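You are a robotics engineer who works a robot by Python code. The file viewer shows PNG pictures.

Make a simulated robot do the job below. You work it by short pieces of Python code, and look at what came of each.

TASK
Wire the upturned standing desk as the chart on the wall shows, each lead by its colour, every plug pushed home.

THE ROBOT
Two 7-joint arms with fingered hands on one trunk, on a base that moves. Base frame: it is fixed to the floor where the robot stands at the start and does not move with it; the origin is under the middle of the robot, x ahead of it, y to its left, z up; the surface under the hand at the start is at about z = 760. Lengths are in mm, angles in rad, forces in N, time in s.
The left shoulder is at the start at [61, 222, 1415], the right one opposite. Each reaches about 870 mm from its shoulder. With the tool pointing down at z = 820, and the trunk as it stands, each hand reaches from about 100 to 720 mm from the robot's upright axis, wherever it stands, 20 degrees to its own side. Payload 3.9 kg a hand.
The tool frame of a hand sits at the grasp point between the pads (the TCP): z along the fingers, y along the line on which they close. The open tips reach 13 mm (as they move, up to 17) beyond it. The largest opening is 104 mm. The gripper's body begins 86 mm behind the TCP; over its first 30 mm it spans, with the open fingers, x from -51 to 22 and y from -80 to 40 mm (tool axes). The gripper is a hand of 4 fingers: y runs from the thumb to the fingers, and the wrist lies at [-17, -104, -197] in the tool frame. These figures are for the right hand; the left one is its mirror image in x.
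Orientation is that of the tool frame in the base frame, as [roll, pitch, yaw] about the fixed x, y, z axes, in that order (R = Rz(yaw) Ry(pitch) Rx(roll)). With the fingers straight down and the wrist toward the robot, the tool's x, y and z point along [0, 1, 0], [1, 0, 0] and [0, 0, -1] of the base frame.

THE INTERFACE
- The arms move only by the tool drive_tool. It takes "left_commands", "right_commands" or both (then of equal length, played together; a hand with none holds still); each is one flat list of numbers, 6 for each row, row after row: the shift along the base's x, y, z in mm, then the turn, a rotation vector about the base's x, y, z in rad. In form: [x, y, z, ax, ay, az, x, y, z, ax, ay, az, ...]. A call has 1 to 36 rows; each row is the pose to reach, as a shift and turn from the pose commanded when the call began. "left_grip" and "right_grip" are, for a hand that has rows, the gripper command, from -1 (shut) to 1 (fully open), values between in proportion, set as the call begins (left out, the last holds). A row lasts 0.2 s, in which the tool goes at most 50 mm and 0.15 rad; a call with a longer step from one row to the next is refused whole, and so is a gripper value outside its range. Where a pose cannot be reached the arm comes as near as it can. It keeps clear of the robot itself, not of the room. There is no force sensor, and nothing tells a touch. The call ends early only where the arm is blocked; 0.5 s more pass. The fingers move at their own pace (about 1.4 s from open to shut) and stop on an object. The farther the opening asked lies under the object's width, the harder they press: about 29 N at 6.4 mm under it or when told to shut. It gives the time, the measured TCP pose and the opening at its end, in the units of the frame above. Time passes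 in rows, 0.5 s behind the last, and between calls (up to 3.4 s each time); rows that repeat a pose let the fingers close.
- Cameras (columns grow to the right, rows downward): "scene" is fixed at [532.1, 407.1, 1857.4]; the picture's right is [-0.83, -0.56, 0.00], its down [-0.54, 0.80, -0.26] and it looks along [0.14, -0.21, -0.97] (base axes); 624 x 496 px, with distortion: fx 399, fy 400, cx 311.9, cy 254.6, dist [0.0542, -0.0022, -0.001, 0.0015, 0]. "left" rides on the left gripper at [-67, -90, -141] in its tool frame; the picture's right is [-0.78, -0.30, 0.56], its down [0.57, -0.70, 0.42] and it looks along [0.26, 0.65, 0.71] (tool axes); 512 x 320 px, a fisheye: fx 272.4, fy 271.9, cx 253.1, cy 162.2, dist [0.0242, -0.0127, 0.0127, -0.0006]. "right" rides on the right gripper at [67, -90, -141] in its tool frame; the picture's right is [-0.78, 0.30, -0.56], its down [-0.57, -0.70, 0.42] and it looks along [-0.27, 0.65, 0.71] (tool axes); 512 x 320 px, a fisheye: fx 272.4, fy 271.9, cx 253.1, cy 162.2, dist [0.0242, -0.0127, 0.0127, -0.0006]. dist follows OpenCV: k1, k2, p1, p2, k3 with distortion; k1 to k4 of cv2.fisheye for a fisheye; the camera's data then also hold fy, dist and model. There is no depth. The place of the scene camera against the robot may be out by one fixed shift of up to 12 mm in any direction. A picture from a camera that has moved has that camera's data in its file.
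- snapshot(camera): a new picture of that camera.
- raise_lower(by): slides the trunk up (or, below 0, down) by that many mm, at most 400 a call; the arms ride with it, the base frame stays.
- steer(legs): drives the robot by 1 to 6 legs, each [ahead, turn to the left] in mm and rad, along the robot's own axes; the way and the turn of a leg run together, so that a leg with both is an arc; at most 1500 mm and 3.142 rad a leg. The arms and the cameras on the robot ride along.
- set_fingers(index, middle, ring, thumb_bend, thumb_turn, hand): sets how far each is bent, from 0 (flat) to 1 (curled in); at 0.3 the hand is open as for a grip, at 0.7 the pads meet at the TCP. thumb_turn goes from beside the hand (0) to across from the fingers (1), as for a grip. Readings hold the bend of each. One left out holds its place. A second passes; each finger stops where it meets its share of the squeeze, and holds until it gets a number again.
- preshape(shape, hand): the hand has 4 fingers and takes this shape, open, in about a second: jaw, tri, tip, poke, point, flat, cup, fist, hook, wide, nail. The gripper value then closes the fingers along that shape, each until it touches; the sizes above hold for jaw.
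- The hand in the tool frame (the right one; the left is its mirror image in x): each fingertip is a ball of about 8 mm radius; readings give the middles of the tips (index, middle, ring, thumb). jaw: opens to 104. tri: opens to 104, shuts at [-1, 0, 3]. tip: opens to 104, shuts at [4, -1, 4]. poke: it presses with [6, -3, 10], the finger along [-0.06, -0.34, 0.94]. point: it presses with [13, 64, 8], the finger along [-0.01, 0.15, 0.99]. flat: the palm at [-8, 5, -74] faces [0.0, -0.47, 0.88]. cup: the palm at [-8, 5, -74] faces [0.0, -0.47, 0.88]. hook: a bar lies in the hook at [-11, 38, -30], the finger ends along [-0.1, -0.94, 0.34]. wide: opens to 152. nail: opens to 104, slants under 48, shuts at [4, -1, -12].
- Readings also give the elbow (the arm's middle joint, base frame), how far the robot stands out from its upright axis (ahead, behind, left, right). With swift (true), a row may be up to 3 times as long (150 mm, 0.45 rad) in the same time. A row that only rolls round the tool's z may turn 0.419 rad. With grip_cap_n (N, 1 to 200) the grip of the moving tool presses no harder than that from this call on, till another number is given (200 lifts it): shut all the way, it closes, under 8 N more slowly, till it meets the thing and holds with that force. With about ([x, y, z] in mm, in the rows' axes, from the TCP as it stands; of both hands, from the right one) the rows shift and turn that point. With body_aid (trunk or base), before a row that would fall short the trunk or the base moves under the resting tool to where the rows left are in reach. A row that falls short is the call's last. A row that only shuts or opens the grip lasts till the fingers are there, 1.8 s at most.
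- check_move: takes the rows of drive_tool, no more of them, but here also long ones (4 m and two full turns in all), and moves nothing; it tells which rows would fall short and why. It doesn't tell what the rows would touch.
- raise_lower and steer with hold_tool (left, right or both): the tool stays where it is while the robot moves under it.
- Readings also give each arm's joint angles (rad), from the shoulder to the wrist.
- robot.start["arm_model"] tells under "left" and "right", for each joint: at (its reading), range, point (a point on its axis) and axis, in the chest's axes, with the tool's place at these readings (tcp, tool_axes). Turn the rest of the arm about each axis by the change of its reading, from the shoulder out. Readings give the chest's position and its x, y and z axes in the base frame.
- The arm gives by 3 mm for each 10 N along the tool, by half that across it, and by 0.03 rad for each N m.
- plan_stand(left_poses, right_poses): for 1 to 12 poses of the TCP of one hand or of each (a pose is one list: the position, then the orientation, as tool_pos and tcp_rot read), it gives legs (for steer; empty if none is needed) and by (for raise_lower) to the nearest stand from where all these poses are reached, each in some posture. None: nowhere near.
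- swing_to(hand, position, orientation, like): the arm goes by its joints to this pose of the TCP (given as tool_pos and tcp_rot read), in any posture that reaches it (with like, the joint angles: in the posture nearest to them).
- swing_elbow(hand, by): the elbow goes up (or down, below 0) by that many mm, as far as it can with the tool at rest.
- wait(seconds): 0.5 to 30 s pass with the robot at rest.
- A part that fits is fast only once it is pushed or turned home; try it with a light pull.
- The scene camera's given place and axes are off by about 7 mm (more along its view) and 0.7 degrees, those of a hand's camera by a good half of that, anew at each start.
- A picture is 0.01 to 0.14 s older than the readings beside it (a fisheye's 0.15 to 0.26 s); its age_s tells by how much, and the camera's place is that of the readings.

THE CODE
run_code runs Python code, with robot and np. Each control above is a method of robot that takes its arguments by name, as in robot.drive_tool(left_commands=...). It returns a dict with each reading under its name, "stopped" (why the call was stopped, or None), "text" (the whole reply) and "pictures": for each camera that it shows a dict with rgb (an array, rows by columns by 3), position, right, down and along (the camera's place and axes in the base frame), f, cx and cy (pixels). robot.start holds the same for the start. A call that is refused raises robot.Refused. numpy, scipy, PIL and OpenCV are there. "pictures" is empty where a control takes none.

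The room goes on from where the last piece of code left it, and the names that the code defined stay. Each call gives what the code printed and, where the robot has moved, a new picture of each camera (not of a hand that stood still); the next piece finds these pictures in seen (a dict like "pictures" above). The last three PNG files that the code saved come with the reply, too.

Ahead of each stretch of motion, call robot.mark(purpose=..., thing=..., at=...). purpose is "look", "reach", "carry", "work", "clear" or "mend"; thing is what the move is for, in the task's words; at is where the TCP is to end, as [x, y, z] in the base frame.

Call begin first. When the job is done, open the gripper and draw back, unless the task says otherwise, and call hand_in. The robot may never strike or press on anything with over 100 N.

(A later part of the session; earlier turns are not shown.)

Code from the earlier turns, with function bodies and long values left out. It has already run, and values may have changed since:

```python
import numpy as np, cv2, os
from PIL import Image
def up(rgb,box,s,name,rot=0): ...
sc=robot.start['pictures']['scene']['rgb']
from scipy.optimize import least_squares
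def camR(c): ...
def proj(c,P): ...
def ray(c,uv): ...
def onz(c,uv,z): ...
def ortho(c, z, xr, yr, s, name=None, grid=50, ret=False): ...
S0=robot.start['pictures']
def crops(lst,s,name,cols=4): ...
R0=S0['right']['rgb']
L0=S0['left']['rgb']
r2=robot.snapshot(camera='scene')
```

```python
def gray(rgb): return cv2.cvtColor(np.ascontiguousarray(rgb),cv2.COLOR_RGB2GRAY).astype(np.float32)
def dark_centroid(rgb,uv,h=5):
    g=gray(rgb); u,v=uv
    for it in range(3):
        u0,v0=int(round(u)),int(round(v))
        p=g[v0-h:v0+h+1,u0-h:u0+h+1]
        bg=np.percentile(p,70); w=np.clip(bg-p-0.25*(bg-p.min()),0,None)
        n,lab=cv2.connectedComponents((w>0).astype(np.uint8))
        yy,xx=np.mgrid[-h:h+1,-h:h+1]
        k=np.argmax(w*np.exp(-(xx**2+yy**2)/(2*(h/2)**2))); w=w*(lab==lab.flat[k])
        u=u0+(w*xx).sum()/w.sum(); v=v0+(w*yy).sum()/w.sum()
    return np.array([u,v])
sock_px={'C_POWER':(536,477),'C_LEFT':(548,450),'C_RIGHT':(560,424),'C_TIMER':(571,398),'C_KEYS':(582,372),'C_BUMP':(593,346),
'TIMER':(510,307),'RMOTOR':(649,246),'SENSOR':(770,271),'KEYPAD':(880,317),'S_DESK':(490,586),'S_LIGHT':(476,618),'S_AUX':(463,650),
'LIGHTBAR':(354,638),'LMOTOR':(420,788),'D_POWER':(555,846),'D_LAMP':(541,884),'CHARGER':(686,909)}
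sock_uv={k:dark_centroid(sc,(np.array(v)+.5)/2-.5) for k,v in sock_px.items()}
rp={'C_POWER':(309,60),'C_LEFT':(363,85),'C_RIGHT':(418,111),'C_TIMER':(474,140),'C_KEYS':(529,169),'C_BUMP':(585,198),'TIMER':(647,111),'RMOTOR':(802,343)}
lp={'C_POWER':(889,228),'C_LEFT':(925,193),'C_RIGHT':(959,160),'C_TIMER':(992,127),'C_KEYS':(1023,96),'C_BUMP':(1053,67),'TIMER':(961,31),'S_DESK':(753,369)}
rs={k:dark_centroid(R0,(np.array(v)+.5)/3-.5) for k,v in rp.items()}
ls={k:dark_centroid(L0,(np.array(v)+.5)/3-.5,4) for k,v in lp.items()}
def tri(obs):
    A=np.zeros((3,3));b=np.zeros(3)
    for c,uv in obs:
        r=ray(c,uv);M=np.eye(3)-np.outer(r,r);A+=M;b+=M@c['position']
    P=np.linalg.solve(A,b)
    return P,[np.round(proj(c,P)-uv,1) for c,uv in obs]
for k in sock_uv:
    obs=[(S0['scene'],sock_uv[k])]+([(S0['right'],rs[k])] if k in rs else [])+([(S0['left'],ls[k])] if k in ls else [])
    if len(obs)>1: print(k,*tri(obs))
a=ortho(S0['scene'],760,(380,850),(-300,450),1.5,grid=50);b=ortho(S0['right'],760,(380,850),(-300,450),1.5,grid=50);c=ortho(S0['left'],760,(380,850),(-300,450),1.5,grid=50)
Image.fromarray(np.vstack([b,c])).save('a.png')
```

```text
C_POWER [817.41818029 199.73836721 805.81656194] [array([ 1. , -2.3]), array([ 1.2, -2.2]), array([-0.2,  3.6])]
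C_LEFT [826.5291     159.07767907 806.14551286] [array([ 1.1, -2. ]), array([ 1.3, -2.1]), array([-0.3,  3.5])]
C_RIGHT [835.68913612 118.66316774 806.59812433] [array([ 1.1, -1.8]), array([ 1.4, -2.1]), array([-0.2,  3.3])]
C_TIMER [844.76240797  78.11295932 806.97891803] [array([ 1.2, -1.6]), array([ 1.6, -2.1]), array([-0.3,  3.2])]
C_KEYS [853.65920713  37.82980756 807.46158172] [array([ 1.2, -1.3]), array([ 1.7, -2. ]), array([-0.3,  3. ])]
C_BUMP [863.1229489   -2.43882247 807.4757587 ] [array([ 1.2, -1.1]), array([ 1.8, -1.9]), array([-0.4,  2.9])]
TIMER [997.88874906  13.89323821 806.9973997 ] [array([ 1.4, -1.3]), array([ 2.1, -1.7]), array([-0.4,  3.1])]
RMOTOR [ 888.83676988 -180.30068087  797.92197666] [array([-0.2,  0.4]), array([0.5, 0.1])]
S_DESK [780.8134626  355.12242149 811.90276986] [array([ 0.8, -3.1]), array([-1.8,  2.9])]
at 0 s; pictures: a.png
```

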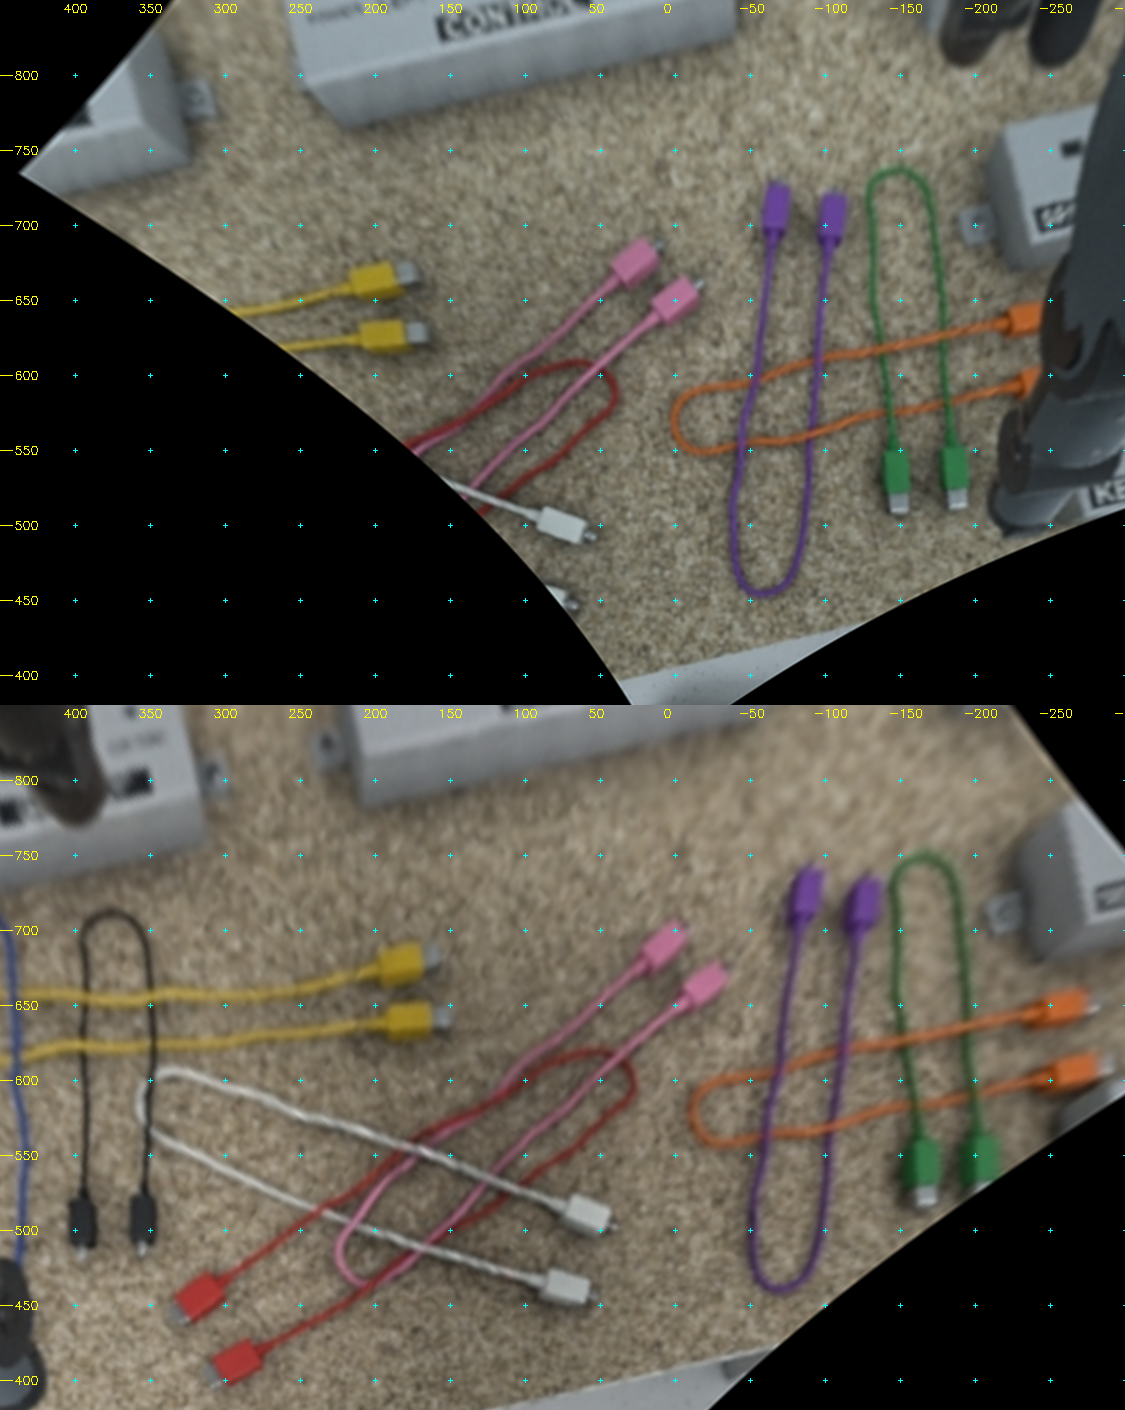

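```python
lib=r'''
import numpy as np, cv2
from scipy.spatial.transform import Rotation as Rot
def rv(v):
    v=np.asarray(v,float); return cv2.Rodrigues(v)[0]
def vr(R): return Rot.from_matrix(R).as_rotvec()
def rpy2R(r): return Rot.from_euler('xyz',r).as_matrix()
def R2rpy(R): return Rot.from_matrix(R).as_euler('xyz')
def unit(v): v=np.asarray(v,float); return v/np.linalg.norm(v)
class Arm:
    def __init__(s,m):
        s.q0=np.array(m['at']); s.rng=np.array(m['range']); s.pt=np.array(m['point']); s.ax=np.array([unit(a) for a in m['axis']])
        s.p=np.array(m['tcp']); s.R=Rot.from_matrix(np.array(m['tool_axes']).T).as_matrix()
    def fk(s,q,full=False):
        R=np.eye(3);t=np.zeros(3);pts=[];axs=[]
        for i in range(7):
            pts.append(R@s.pt[i]+t);axs.append(R@s.ax[i])
            Ri=rv(s.ax[i]*(q[i]-s.q0[i])); ti=s.pt[i]-Ri@s.pt[i]
            t=R@ti+t;R=R@Ri
        p=R@s.p+t;Rt=R@s.R
        return (p,Rt,np.array(pts),np.array(axs)) if full else (p,Rt)
    def ik(s,p,R,q,it=60,null=0.1,margin=0.03):
        q=np.array(q,float);mid=s.rng.mean(1);half=(s.rng[:,1]-s.rng[:,0])/2
        for k in range(it):
            pp,RR,pts,axs=s.fk(q,True)
            e=np.r_[(p-pp)/300,vr(R@RR.T)]
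            J=np.vstack([np.cross(axs,pp-pts).T/300,axs.T])
            if np.linalg.norm(e)<1e-4 and (k>12 or null==0): break
            Ji=J.T@np.linalg.inv(J@J.T+0.002*np.eye(6))
            u=(q-mid)/half
            dq=Ji@e
            if k<it*0.6 and null: dq+= (np.eye(7)-np.linalg.pinv(J)@J)@(-null*u**5*3)
            n=np.abs(dq).max()
            if n>0.4:dq*=0.4/n
            q=np.clip(q+dq,s.rng[:,0]+margin,s.rng[:,1]-margin)
        pp,RR=s.fk(q)
        return q,np.linalg.norm(p-pp)+300*np.linalg.norm(vr(R@RR.T))
'''
open('lib1.py','w').write(lib); exec(lib)
ARM={h:Arm(robot.start['arm_model'][h]) for h in ('left','right')}
for h in ARM:
    p,R,pts,axs=ARM[h].fk(ARM[h].q0,True); print(h,p,np.round(R,2),np.round((pts-p)@R,1))
    print(np.round(ARM[h].fk(np.zeros(7),True)[2],0),np.round(ARM[h].fk(np.zeros(7),True)[3],2),np.round(ARM[h].fk(np.zeros(7))[0]),np.round(ARM[h].fk(np.zeros(7))[1],2))
print(onz(S0['scene'],np.array([[420,330],[465,292],[545,337.]]),250))
```

```text
left [ 389.1  294.7 -327.3] [[ 0.  1.  0.]
 [ 1.  0. -0.]
 [-0.  0. -1.]] [[-141.2 -319.2 -327.4]
 [ -72.4 -328.5 -329.5]
 [ -43.6 -367.4 -257.5]
 [  25.6 -431.6  -76. ]
 [   8.8 -321.3  -94.5]
 [  16.8 -104.5 -196.5]
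 [  16.8  -71.4 -152.6]]
[[  70.  154.    0.]
 [  70.  223.    0.]
 [  70.  223.  -87.]
 [ 100.  223. -289.]
 [  70.  223. -398.]
 [  70.  285. -630.]
 [  70.  285. -685.]] [[ 0.   -0.96 -0.3 ]
 [ 1.   -0.    0.  ]
 [-0.    0.    1.  ]
 [ 0.   -1.    0.  ]
 [-0.    0.    1.  ]
 [ 0.   -1.    0.  ]
 [-0.   -0.    1.  ]] [  35.  268. -850.] [[-0.   0.8 -0.6]
 [ 1.   0.  -0. ]
 [-0.  -0.6 -0.8]]
right [ 530.  -130.6 -410.5] [[ 0.  1. -0.]
 [ 1. -0.  0.]
 [-0. -0. -1.]] [[ -23.1 -460.1 -410.6]
 [ -92.6 -459.1 -410.6]
 [-113.3 -454.7 -326.5]
 [-147.1 -418.7 -127.9]
 [ -90.8 -320.7 -124. ]
 [ -16.8 -104.4 -196.6]
 [ -16.8  -71.3 -152.6]]
[[  70. -154.    0.]
 [  70. -223.    0.]
 [  70. -223.  -87.]
 [ 100. -223. -289.]
 [  70. -223. -398.]
 [  70. -285. -630.]
 [  70. -285. -685.]] [[ 0.   -0.96  0.3 ]
 [-1.   -0.   -0.  ]
 [ 0.    0.   -1.  ]
 [-0.   -1.   -0.  ]
 [-0.    0.   -1.  ]
 [-0.   -1.   -0.  ]
 [ 0.    0.   -1.  ]] [  35. -268. -850.] [[-0.   0.8 -0.6]
 [ 1.   0.   0. ]
 [ 0.  -0.6 -0.8]]
[[ 247.47624901   67.90747881  250.        ]
 [ 175.40201632 -164.4649502   250.        ]
 [-158.6940724  -181.34935961  250.        ]]
at 0 s; pictures: none, as the robot has not moved
```

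```python
lib2=r'''
def corr(c,d):
    # d: rotvec (camera axes) and shift (camera axes)
    c=dict(c); R=Rot.from_matrix(camR(c).T).as_matrix()
    c['position']=np.asarray(c['position'],float)+R@d[3:6]; R=R@rv(d[:3])
    c['right'],c['down'],c['along']=R.T
    return c
def corkmask(im):
    f=cv2.GaussianBlur(im.astype(np.float32),(0,0),1.5)+1
    r,g,b=f[...,0],f[...,1],f[...,2]; s=r+g+b
    rb=(r-b)/s; gm=(g-(r+b)/2)/s
    return (rb>0.025)&(rb<0.17)&(gm>-0.025)&(gm<0.05)&(s>170)
def bandpass(im,m,s1,s2):
    g=np.log(gray(im)+10); m=m.astype(np.float32)
    a=cv2.GaussianBlur(g*m,(0,0),s1)/(cv2.GaussianBlur(m,(0,0),s1)+1e-3)
    b=cv2.GaussianBlur(g*m,(0,0),s2)/(cv2.GaussianBlur(m,(0,0),s2)+1e-3)
    return (a-b)*m
def subpix(r):
    _,mx,_,(j,i)=cv2.minMaxLoc(r)
    if i==0 or j==0 or i==r.shape[0]-1 or j==r.shape[1]-1: return None
    di=0.5*(r[i-1,j]-r[i+1,j])/(r[i-1,j]-2*mx+r[i+1,j]-1e-9); dj=0.5*(r[i,j-1]-r[i,j+1])/(r[i,j-1]-2*mx+r[i,j+1]-1e-9)
    return i+di,j+dj,mx
'''
exec(lib2); open('lib2.py','w').write(lib2)
XR=(250,1100);YR=(-400,750)
def topview(c,z,s1=1.8,s2=6):
    im=ortho(c,z,XR,YR,1,grid=0); m=cv2.erode(corkmask(im).astype(np.uint8),np.ones((5,5)))
    return bandpass(im,m,s1,s2),m,im
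def matchviews(A,B,h=24,sr=30,step=30,th=0.5):
    a,ma,_=A;b,mb,_=B;out=[]
    for i in range(h+sr,a.shape[0]-h-sr,step):
        for j in range(h+sr,a.shape[1]-h-sr,step):
            if ma[i-h:i+h+1,j-h:j+h+1].mean()<0.6 or mb[i-h:i+h+1,j-h:j+h+1].mean()<0.5: continue
            r=cv2.matchTemplate(b[i-h-sr:i+h+sr+1,j-h-sr:j+h+sr+1],a[i-h:i+h+1,j-h:j+h+1],cv2.TM_CCORR_NORMED)
            q=subpix(r)
            if q and q[2]>th: out.append((XR[1]-i-.5,YR[1]-j-.5,XR[1]-(i+q[0]-sr)-.5,YR[1]-(j+q[1]-sr)-.5,q[2]))
    return np.array(out)
V={k:topview(S0[k],760) for k in S0}
for k in ('left','right'):
    m=matchviews(V['scene'],V[k],th=0.4); print(k,len(m)); print(np.round(np.c_[m[:,:2],m[:,2:4]-m[:,:2],m[:,4]],2)[::6])
Image.fromarray(np.hstack([np.clip(V[k][0]*900+128,0,255).astype(np.uint8) for k in V])).resize((1725,425)).save('a.png')
```

```text
left 263
[[ 1.0155e+03  1.5550e+02  2.3720e+01 -1.4480e+01  8.1000e-01]
 [ 9.8550e+02  2.4550e+02  2.7010e+01 -1.2950e+01  6.9000e-01]
 [ 9.8550e+02 -5.4500e+01  2.2940e+01 -1.7730e+01  6.3000e-01]
 [ 9.5550e+02  1.8550e+02  2.4360e+01 -1.3710e+01  7.7000e-01]
 [ 9.5550e+02 -1.1450e+02  2.0980e+01 -1.8050e+01  4.8000e-01]
 [ 9.2550e+02  1.8550e+02  2.4190e+01 -1.3600e+01  8.2000e-01]
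 [ 8.9550e+02 -8.4500e+01  1.9400e+01 -1.6970e+01  7.6000e-01]
 [ 8.6550e+02 -1.1450e+02  1.8050e+01 -1.6340e+01  8.2000e-01]
 [ 8.3550e+02 -1.4450e+02  1.7000e+01 -1.5820e+01  8.1000e-01]
 [ 8.0550e+02 -1.4450e+02  1.6000e+01 -1.5340e+01  8.6000e-01]
 [ 7.7550e+02  2.7550e+02  2.1210e+01 -1.0950e+01  8.0000e-01]
 [ 7.7550e+02 -2.4500e+01  1.7530e+01 -1.4060e+01  8.5000e-01]
 [ 7.7550e+02 -2.0450e+02  1.5460e+01 -1.5270e+01  7.5000e-01]
 [ 7.4550e+02  2.1550e+02  1.9650e+01 -1.1050e+01  8.2000e-01]
 [ 7.4550e+02  3.5500e+01  1.7160e+01 -1.2820e+01  8.6000e-01]
 [ 7.4550e+02 -1.4450e+02  1.4920e+01 -1.4280e+01  8.3000e-01]
 [ 7.1550e+02  3.3550e+02  2.0150e+01 -1.0060e+01  8.7000e-01]
 [ 7.1550e+02  1.5550e+02  1.8200e+01 -1.1580e+01  8.9000e-01]
 [ 7.1550e+02 -2.4500e+01  1.5960e+01 -1.2850e+01  9.3000e-01]
 [ 6.8550e+02  3.6550e+02  2.0290e+01 -9.6600e+00  5.5000e-01]
 [ 6.8550e+02  1.5550e+02  1.7660e+01 -1.1240e+01  7.9000e-01]
 [ 6.8550e+02 -1.4450e+02  1.4300e+01 -1.3260e+01  8.1000e-01]
 [ 6.5550e+02  3.0550e+02  1.9060e+01 -9.6900e+00  8.7000e-01]
 [ 6.5550e+02  6.5500e+01  1.6120e+01 -1.1090e+01  9.0000e-01]
 [ 6.5550e+02 -2.9450e+02  1.1750e+01 -1.3110e+01  6.2000e-01]
 [ 6.2550e+02 -5.4500e+01  1.3840e+01 -1.1480e+01  9.0000e-01]
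 [ 5.9550e+02  3.0550e+02  1.9020e+01 -9.0800e+00  5.5000e-01]
 [ 5.9550e+02  1.2550e+02  1.6170e+01 -1.0040e+01  9.4000e-01]
 [ 5.6550e+02  3.9550e+02  1.8490e+01 -8.2200e+00  9.7000e-01]
 [ 5.6550e+02  2.1550e+02  1.8160e+01 -9.8400e+00  4.6000e-01]
 [ 5.3550e+02  4.2550e+02  1.9000e+01 -7.5300e+00  8.8000e-01]
 [ 5.3550e+02  2.4550e+02  1.8040e+01 -9.6300e+00  5.3000e-01]
 [ 5.0550e+02  4.2550e+02  1.8840e+01 -7.2200e+00  8.2000e-01]
 [ 5.0550e+02  1.8550e+02  1.7900e+01 -8.8500e+00  4.4000e-01]
 [ 5.0550e+02 -8.4500e+01  1.2430e+01 -9.0900e+00  9.0000e-01]
 [ 4.7550e+02  3.9550e+02  1.7820e+01 -7.9300e+00  7.1000e-01]
 [ 4.7550e+02  9.5500e+01  1.5740e+01 -8.7000e+00  4.9000e-01]
 [ 4.7550e+02 -8.4500e+01  1.2180e+01 -8.7300e+00  9.3000e-01]
 [ 4.4550e+02  4.2550e+02  1.8190e+01 -8.1300e+00  8.6000e-01]
 [ 4.4550e+02  9.5500e+01  1.5700e+01 -8.9100e+00  4.0000e-01]
 [ 4.1550e+02  5.7550e+02  2.0640e+01 -8.2200e+00  7.4000e-01]
 [ 4.1550e+02  1.8550e+02  1.5350e+01 -7.8700e+00  9.7000e-01]
 [ 4.1550e+02  5.5000e+00  1.3430e+01 -7.6400e+00  9.5000e-01]
 [ 3.8550e+02  1.5550e+02  1.4950e+01 -7.5100e+00  9.5000e-01]]
right 182
[[ 1.0455e+03 -5.4500e+01 -1.1300e+00  1.4600e+00  6.1000e-01]
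 [ 1.0155e+03 -8.4500e+01 -2.8000e-01  1.9000e+00  7.6000e-01]
 [ 9.8550e+02  9.5500e+01  7.5000e-01  3.4000e-01  8.2000e-01]
 [ 9.5550e+02  1.8550e+02  9.3000e-01 -1.0400e+00  8.2000e-01]
 [ 9.5550e+02 -8.4500e+01  3.8000e-01  1.8700e+00  8.6000e-01]
 [ 9.2550e+02  1.5550e+02  1.8000e+00 -6.6000e-01  7.6000e-01]
 [ 8.9550e+02  2.4550e+02  2.0100e+00 -1.0900e+00  5.2000e-01]
 [ 8.6550e+02 -8.4500e+01  1.3400e+00  1.7400e+00  8.7000e-01]
 [ 8.3550e+02 -1.1450e+02  1.4000e+00  1.9700e+00  8.9000e-01]
 [ 8.0550e+02 -8.4500e+01  2.3300e+00  1.8500e+00  9.4000e-01]
 [ 8.0550e+02 -2.6450e+02  1.9400e+00  3.6500e+00  6.1000e-01]
 [ 7.7550e+02  3.5500e+01  2.7100e+00  5.7000e-01  8.9000e-01]
 [ 7.7550e+02 -1.4450e+02  2.2500e+00  2.6000e+00  9.0000e-01]
 [ 7.4550e+02  2.4550e+02  3.4200e+00 -1.5500e+00  8.1000e-01]
 [ 7.4550e+02  6.5500e+01  3.1100e+00  2.2000e-01  9.5000e-01]
 [ 7.4550e+02 -1.1450e+02  2.8600e+00  2.0200e+00  9.2000e-01]
 [ 7.1550e+02  3.0550e+02  3.9000e+00 -2.0900e+00  9.2000e-01]
 [ 7.1550e+02  1.2550e+02  3.7300e+00 -3.5000e-01  9.5000e-01]
 [ 7.1550e+02 -5.4500e+01  3.3500e+00  1.7400e+00  7.9000e-01]
 [ 6.8550e+02  2.1550e+02  4.2800e+00 -1.2800e+00  8.7000e-01]
 [ 6.8550e+02  3.5500e+01  4.1100e+00  1.0200e+00  7.4000e-01]
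 [ 6.5550e+02  2.7550e+02  5.0100e+00 -1.7900e+00  8.9000e-01]
 [ 6.5550e+02 -2.4500e+01  4.2200e+00  1.1100e+00  8.2000e-01]
 [ 6.2550e+02  1.2550e+02  4.9400e+00 -4.0000e-01  9.3000e-01]
 [ 5.9550e+02  1.5550e+02  5.5700e+00 -5.8000e-01  8.6000e-01]
 [ 5.6550e+02  5.5000e+00  5.2500e+00  8.6000e-01  9.1000e-01]
 [ 5.0550e+02  3.5500e+01  6.2300e+00  5.4000e-01  9.2000e-01]
 [ 5.0550e+02 -1.4450e+02  5.9300e+00  2.8300e+00  7.7000e-01]
 [ 4.7550e+02 -8.4500e+01  6.3700e+00  2.0500e+00  9.4000e-01]
 [ 4.4550e+02  5.5000e+00  7.0000e+00  1.0500e+00  9.6000e-01]
 [ 4.1550e+02  5.5000e+00  7.4300e+00  1.0800e+00  9.2000e-01]]
at 0 s; pictures: a.png
```

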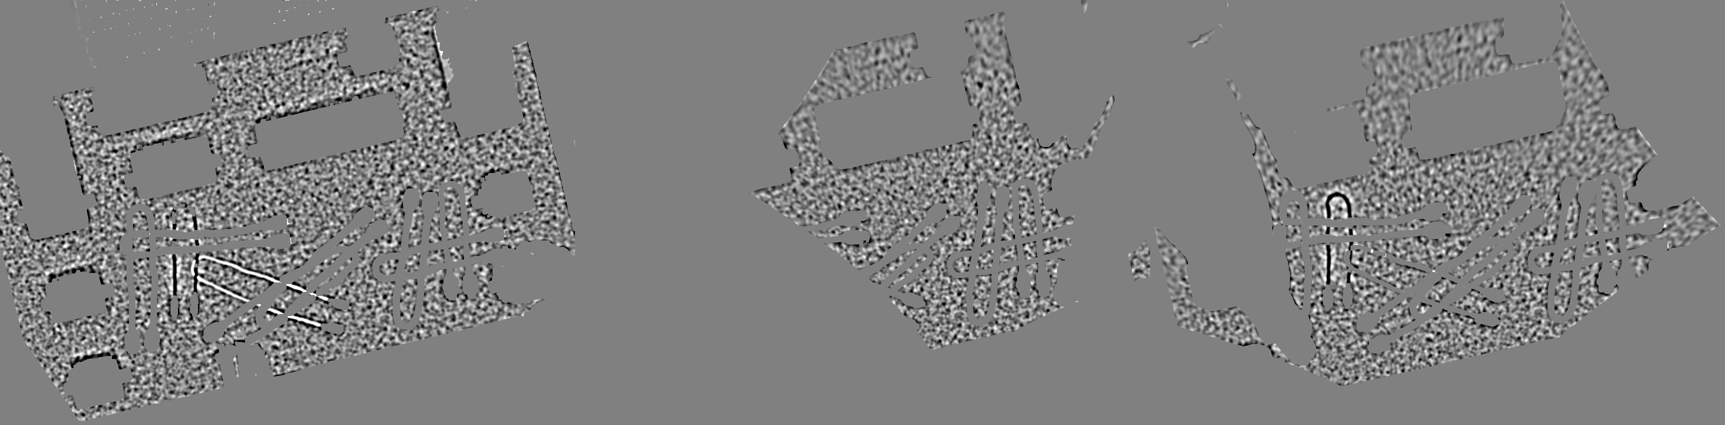

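```python
PICS=[]  # dict(cam,c,suv,uv,socks)
CAL={'scene':np.zeros(6),'left':np.zeros(6),'right':np.zeros(6),'zt':760.,'zb':800.}
def addpic(cam,c,ref,refc,cur,z,sr=30,socks=None,th=0.7):
    m=matchviews(ref,topview(cur,z),sr=sr,th=th)
    suv=proj(refc,np.c_[m[:,:2],np.full(len(m),z)]); uv=proj(cur,np.c_[m[:,2:4],np.full(len(m),z)])
    return dict(cam=cam,c=c,suv=suv,uv=uv,socks=socks or {},d=np.zeros(6))
PICS=[addpic('right',S0['right'],V['scene'],S0['scene'],S0['right'],760,socks={k:v for k,v in rs.items() if k!='RMOTOR'}),
      addpic('left',S0['left'],V['scene'],S0['scene'],S0['left'],760,socks={k:v for k,v in ls.items()})]
def BA(PICS,verbose=True):
    n=len(PICS)
    x0=np.r_[CAL['scene'],CAL['left'],CAL['right'],CAL['zt'],CAL['zb'],np.concatenate([p['d'] for p in PICS])]
    ss=np.r_[[0.008]*3,8,8,12];sh=np.r_[[0.005]*3,2.5,2.5,3.5];sp=np.r_[[0.002]*3,[0.7]*3]
    def res(x,split=False):
        s=corr(S0['scene'],x[:6]);out=[x[:6]/ss,x[6:12]/sh,x[12:18]/sh,[(x[18]-760)/8]];rr=[]
        for i,p in enumerate(PICS):
            d=x[20+6*i:26+6*i];c=corr(corr(p['c'],x[6:12] if p['cam']=='left' else x[12:18]),d)
            out.append(d/sp)
            e=(proj(c,onz(s,p['suv'],x[18]))-p['uv']).ravel(); 
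            e2=np.array([proj(c,onz(s,sock_uv[k],x[19]))-v for k,v in p['socks'].items()]).ravel()
            rr.append((e,e2)); e=e/0.25; e=e/(1+(e/2)**2)**0.5
            out+= [e,e2/0.3]
        return rr if split else np.concatenate(out)
    r=least_squares(res,x0,x_scale=np.r_[ss,sh,sh,5,5,np.tile(sp,n)])
    x=r.x;CAL.update(scene=x[:6],left=x[6:12],right=x[12:18],zt=x[18],zb=x[19])
    for i,p in enumerate(PICS):p['d']=x[20+6*i:26+6*i]
    if verbose:
        sd=np.sqrt(np.diag(np.linalg.inv(r.jac.T@r.jac)))
        for k in CAL: print(k,np.round(CAL[k],4))
        print('sd',np.round(sd[:20],4))
        for p,(e,e2) in zip(PICS,res(x,True)): print(p['cam'],len(e)//2,'med',np.round(np.median(np.abs(e)),3),'sock',np.round(e2,2),'d',np.round(p['d'],4))
np.set_printoptions(suppress=True,linewidth=160)
BA(PICS)
SC=corr(S0['scene'],CAL['scene'])
for k in sock_uv: print(k,np.round(onz(SC,sock_uv[k],CAL['zb']),1))
print(tri([(SC,sock_uv['RMOTOR']),(corr(corr(S0['right'],CAL['right']),PICS[0]['d']),rs['RMOTOR'])]))
```

```text
scene [ 0.0041  0.0061  0.0023 -5.2386 -1.9813 18.8629]
left [-0.0113  0.0064 -0.0024 -0.6441  2.3034  2.4377]
right [-0.0029  0.0017 -0.0004  2.6845  0.4235 -1.5979]
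zt 763.6051
zb 799.6006
sd [0.0009 0.0013 0.0032 3.3857 2.2512 5.9139 0.0025 0.0023 0.0028 1.9911 1.9925 2.3557 0.0025 0.0023 0.0028 2.0636 1.9314 2.5368 4.1065 3.8607]
right 154 med 0.054 sock [-0.05 -0.06 -0.06 -0.05  0.05  0.01  0.05 -0.02  0.09  0.09  0.07  0.03 -0.1   0.02] d [-0.0005  0.0003 -0.0001  0.2106  0.0335 -0.0634]
left 204 med 0.061 sock [ 0.02  0.04 -0.11  0.02  0.07 -0.08 -0.01 -0.02  0.13 -0.06  0.   -0.11  0.1   0.02  0.03 -0.11] d [-0.0018  0.001  -0.0004 -0.0516  0.1794  0.0992]
C_POWER [818.3 198.3 799.6]
C_LEFT [827.9 157.7 799.6]
C_RIGHT [837.5 116.9 799.6]
C_TIMER [847.   76.2 799.6]
C_KEYS [856.3  35.5 799.6]
C_BUMP [866.1  -5.  799.6]
TIMER [999.4  11.7 799.6]
RMOTOR [ 887.5 -183.1  799.6]
SENSOR [ 719.2 -248.6  799.6]
KEYPAD [ 551.4 -273.7  799.6]
S_DESK [782.1 352.8 799.6]
S_LIGHT [772.1 396.4 799.6]
S_AUX [761.7 440.  799.6]
LIGHTBAR [884.2 504.3 799.6]
LMOTOR [703.8 600.1 799.6]
D_POWER [528.8 562.3 799.6]
D_LAMP [518.7 604.9 799.6]
CHARGER [362.2 530.5 799.6]
(array([ 887.57902928, -183.3666212 ,  799.3630336 ]), [array([ 0., -0.]), array([-0.1, -0. ])])
at 0 s; pictures: none, as the robot has not moved
```

```python
robot.mark(purpose='reach',thing='green lead plug',at=[530,-150,770])
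r=robot.preshape(shape='tip',hand='right')
print(r['text'])
p=robot.snapshot(camera='right')['pictures']['right']; s=robot.snapshot(camera='scene')['pictures']['scene']
up(p['rgb'],(0,0,512,320),3,'a.png'); up(s['rgb'],(400,90,600,220),7,'b.png')
```

```text
time: 0.9
left_tool_pos: [389.2, 294.6, 1085.5]
left_tcp_rot: [3.141, 0.001, 1.571]
left_opening: 103.8
left_shape: jaw
left_bend: [0.3, 0.3, 0.3, 0.3, 0.98]
left_fingertips: [[-12.4, 59.5, 2.5], [10.3, 60.3, 3.9], [34.9, 59.6, -0.1], [0.0, -59.9, 1.1]]
left_joint angles: [-0.466, 0.372, -0.063, 2.51, 0.215, -1.358, 0.232]
left_elbow: [-44.2, 317.8, 1163.7]
right_tool_pos: [528.7, -131.0, 1002.5]
right_tcp_rot: [-3.14, 0.0, 1.571]
right_opening: 98.1
right_shape: tip
right_bend: [0.32, 0.9, 0.93, 0.3, 0.98]
right_fingertips: [[12.1, 58.1, 2.7], [-11.3, -2.3, -41.0], [-30.9, -6.7, -51.4], [-0.6, -60.2, 1.0]]
right_joint angles: [0.051, 0.241, -0.511, 1.88, -0.117, -1.255, 0.602]
right_elbow: [110.8, -277.7, 1128.4]
trunk travel left (down, up): [-866.0, 74.0]
robot x, y, heading: [3.2, -2.1, -0.002]
stands out: [597.0, 235.0, 385.0, 346.0]
chest position: [0.1, 0.9, 1414.2]
chest axes: [[1.0, 0.0, 0.0], [0.0, 1.0, 0.0], [0.0, 0.0, 1.0]]
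at 1 s; pictures: scene, right, a.png, b.png
```

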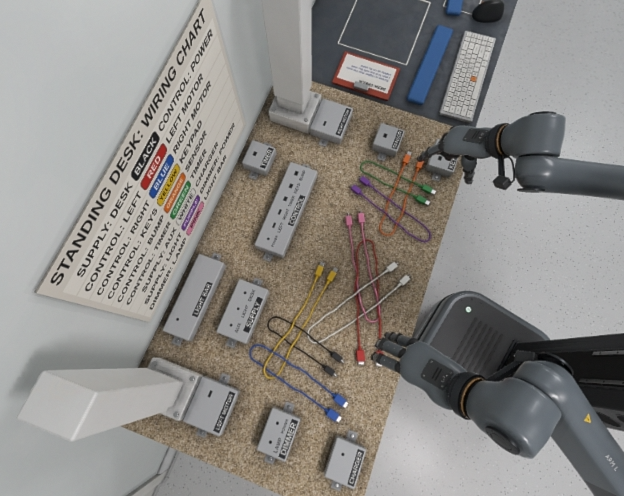

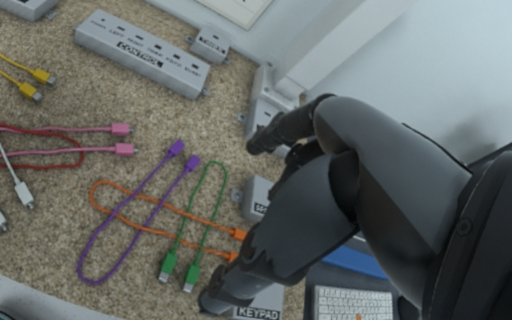

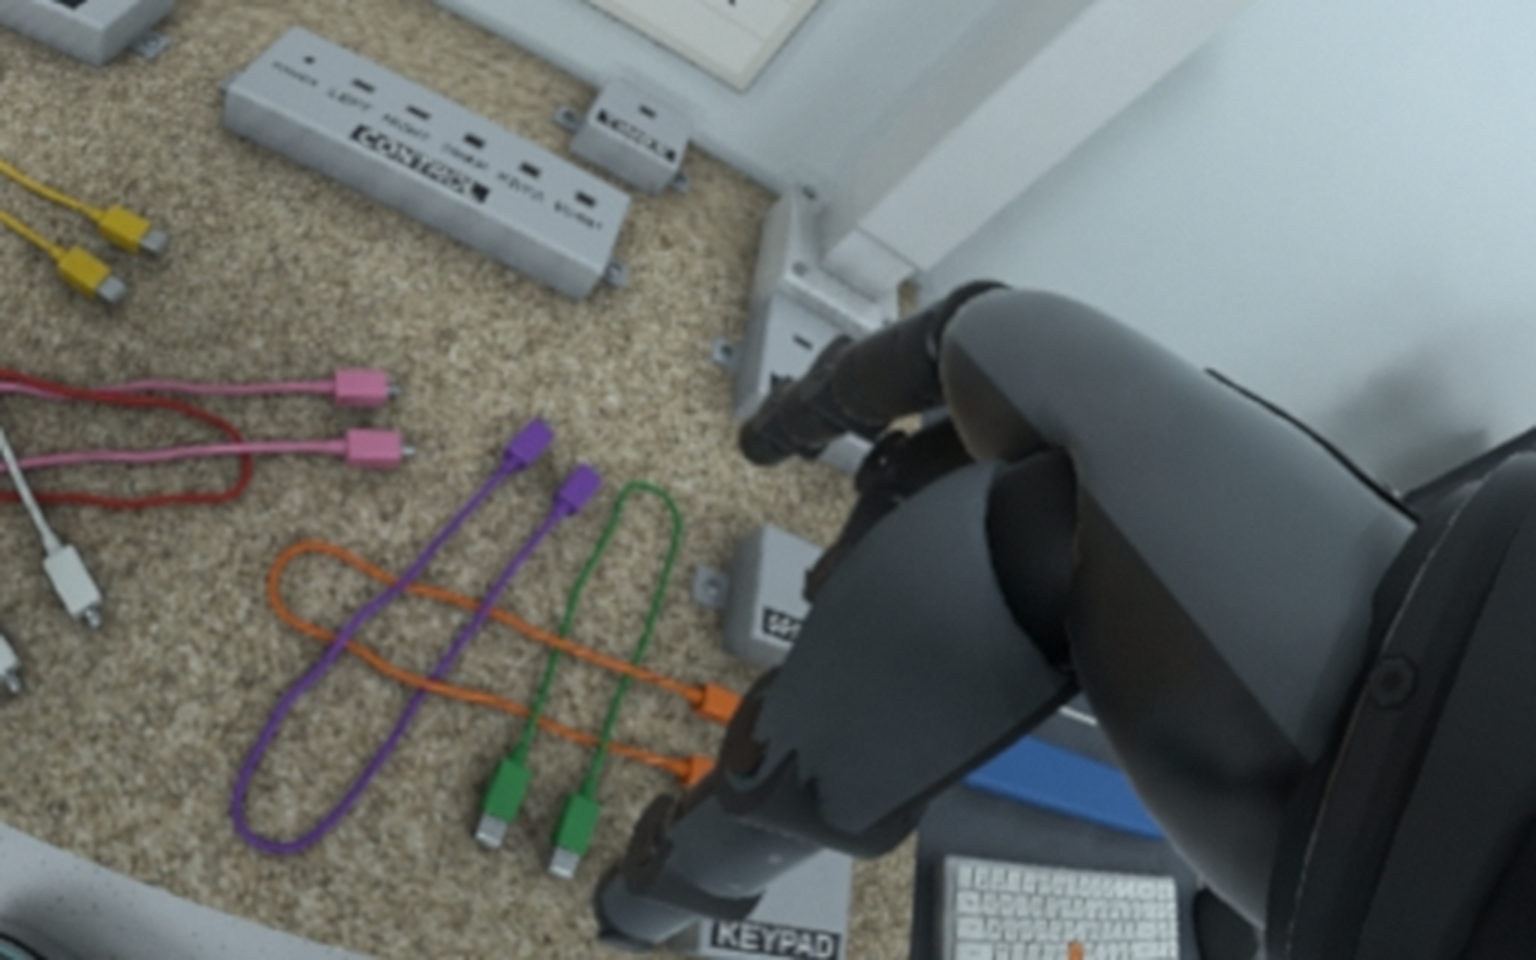

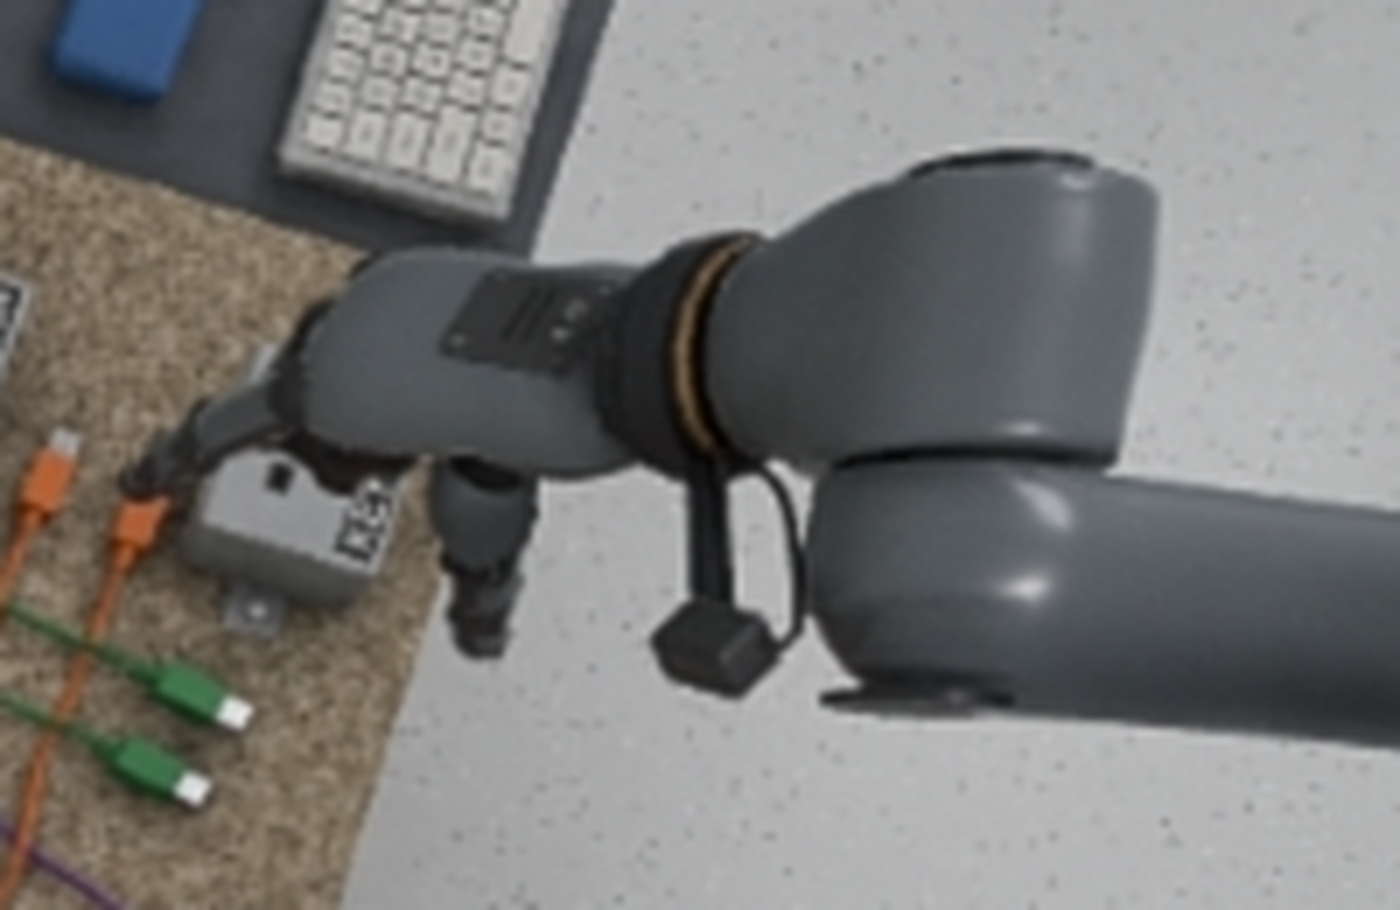

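```python
def toolpose(r,h): return np.array(r[h+'_tool_pos'],float),rpy2R(r[h+'_tcp_rot'])
def intool(c,p,R):
    c=dict(c); c['position']=R.T@(c['position']-p)
    for k in ('right','down','along'): c[k]=R.T@c[k]
    return c
pr,Rr=toolpose(r,'right'); cT=intool(p,pr,Rr); print({k:np.round(cT[k],4) for k in ('position','right','down','along')})
cT0=cT; cT=corr(cT,CAL['right'])
def onplane(c,uv,P0,n):
    d=ray(c,uv); t=((np.asarray(P0)-c['position'])@n)/(d@n); return c['position']+d*t[...,None]
print(proj(cT,np.array(r['right_fingertips'])))
for nm,uv,x in [('idxtip',(765,440),12),('idxPIP',(850,380),13),('idxMCP',(985,330),14),('midPIP',(888,470),-11),('midDIP',(850,560),-11),('mid_edge',(857,475),-11),('mid_edge2',(825,555),-11),('mid_edge3',(805,590),-11),('thumbtip',(635,900),0)]:
    print(nm,np.round(onplane(cT,(np.array(uv)+.5)/3-.5,[x,0,0],np.array([1.,0,0])),1))
im=np.array(Image.fromarray(p['rgb'][90:320,180:380]).resize((1200,1380),Image.LANCZOS)).astype(float)
im=(255*(im/255)**0.55).astype(np.uint8)
for q in proj(cT,np.array(r['right_fingertips'])): cv2.circle(im,(int((q[0]-180+.5)*6),int((q[1]-90+.5)*6)),5,(255,0,0),2)
Image.fromarray(im).save('a.png')
```

```text
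{'position': array([  67.4181,  -89.3106, -140.7579]), 'right': array([-0.7758,  0.2948, -0.5579]), 'down': array([-0.5722, -0.7014,  0.425 ]), 'along': array([-0.2661,  0.649 ,  0.7128])}
[[257.2519249  147.2093673 ]
 [303.07294738 207.56558984]
 [338.49477058 225.40863897]
 [216.29909993 300.44526252]]
idxtip [12.  63.9  9.5]
idxPIP [ 13.   55.8 -31.2]
idxMCP [ 14.   29.8 -78.9]
midPIP [-11.   53.4 -18.8]
midDIP [-11.   26.5 -13.3]
mid_edge [-11.   60.7  -4.2]
mid_edge2 [-11.   34.1  -0.8]
mid_edge3 [-11.   24.7   3.4]
thumbtip [  0.  -59.9   6.5]
at 1 s; pictures: a.png
```

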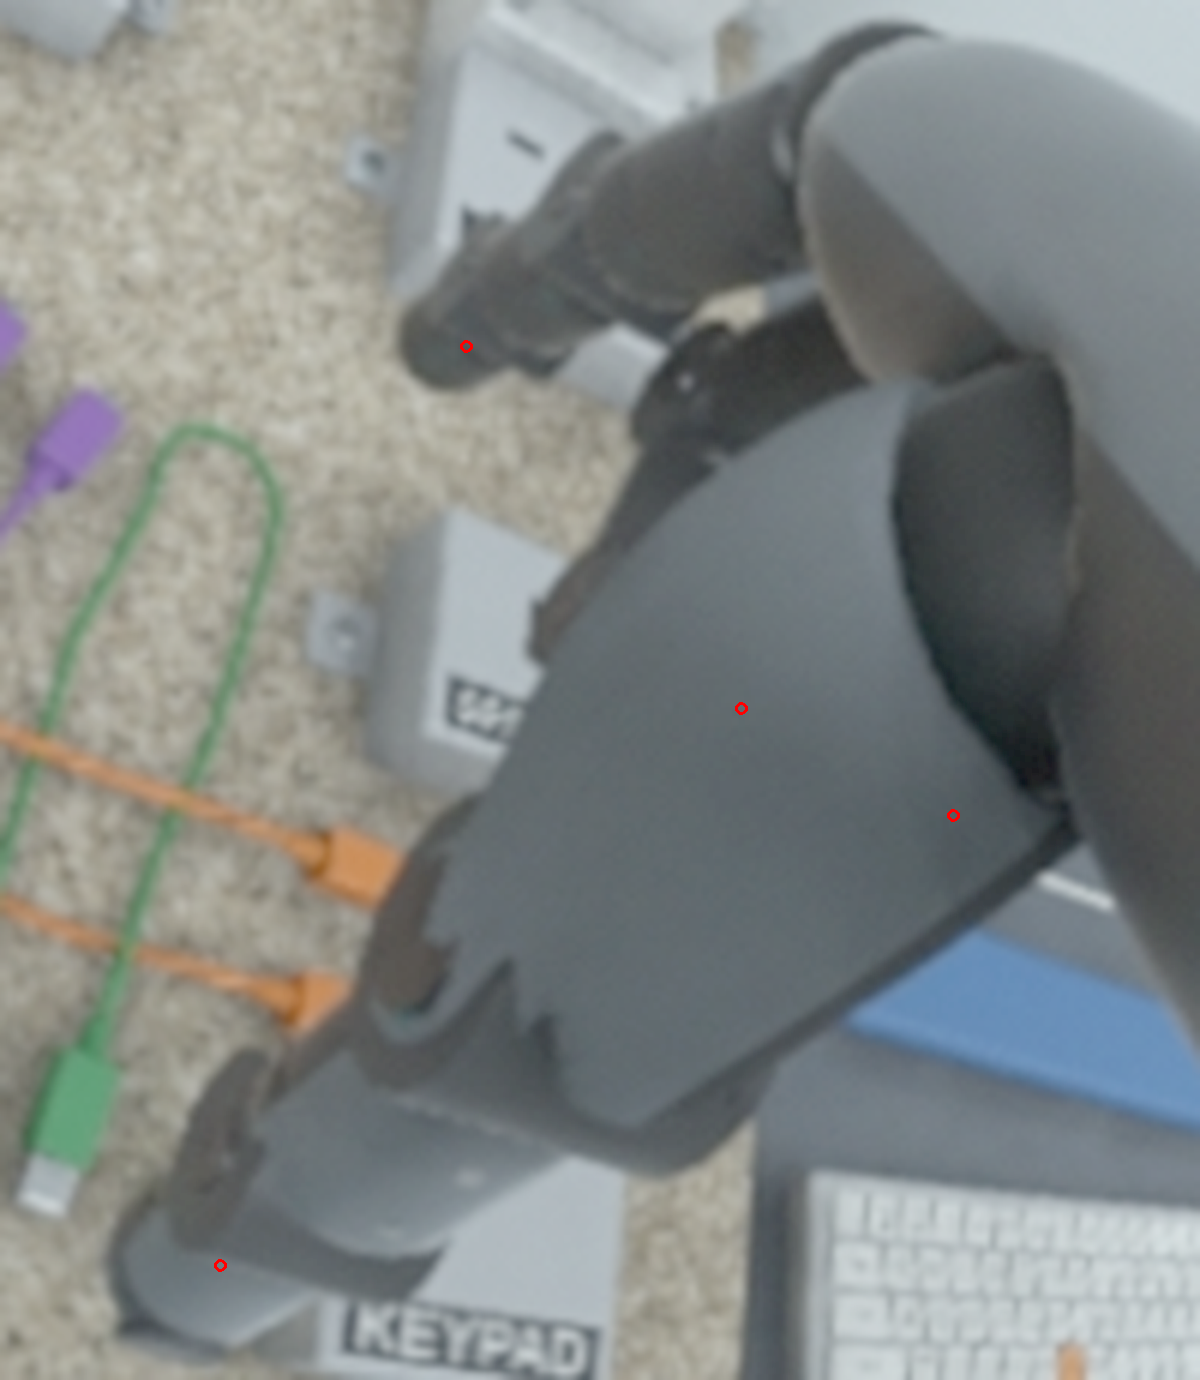

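```python
def avg(cam,n=6):
    ps=[robot.snapshot(camera=cam)['pictures'][cam] for i in range(n)]
    c=dict(ps[0]); c['rgb']=np.round(np.mean([q['rgb'].astype(float) for q in ps],0)).astype(np.uint8); return c
La=avg('left');Ra=avg('right');Sa=avg('scene')
up(Ra['rgb'],(80,170,230,270),10,'a.png')
up(La['rgb'],(215,150,425,235),8,'b.png')
up(Sa['rgb'],(240,230,400,390),9,'c.png')
```

```text
at 1 s; pictures: a.png, b.png, c.png
```

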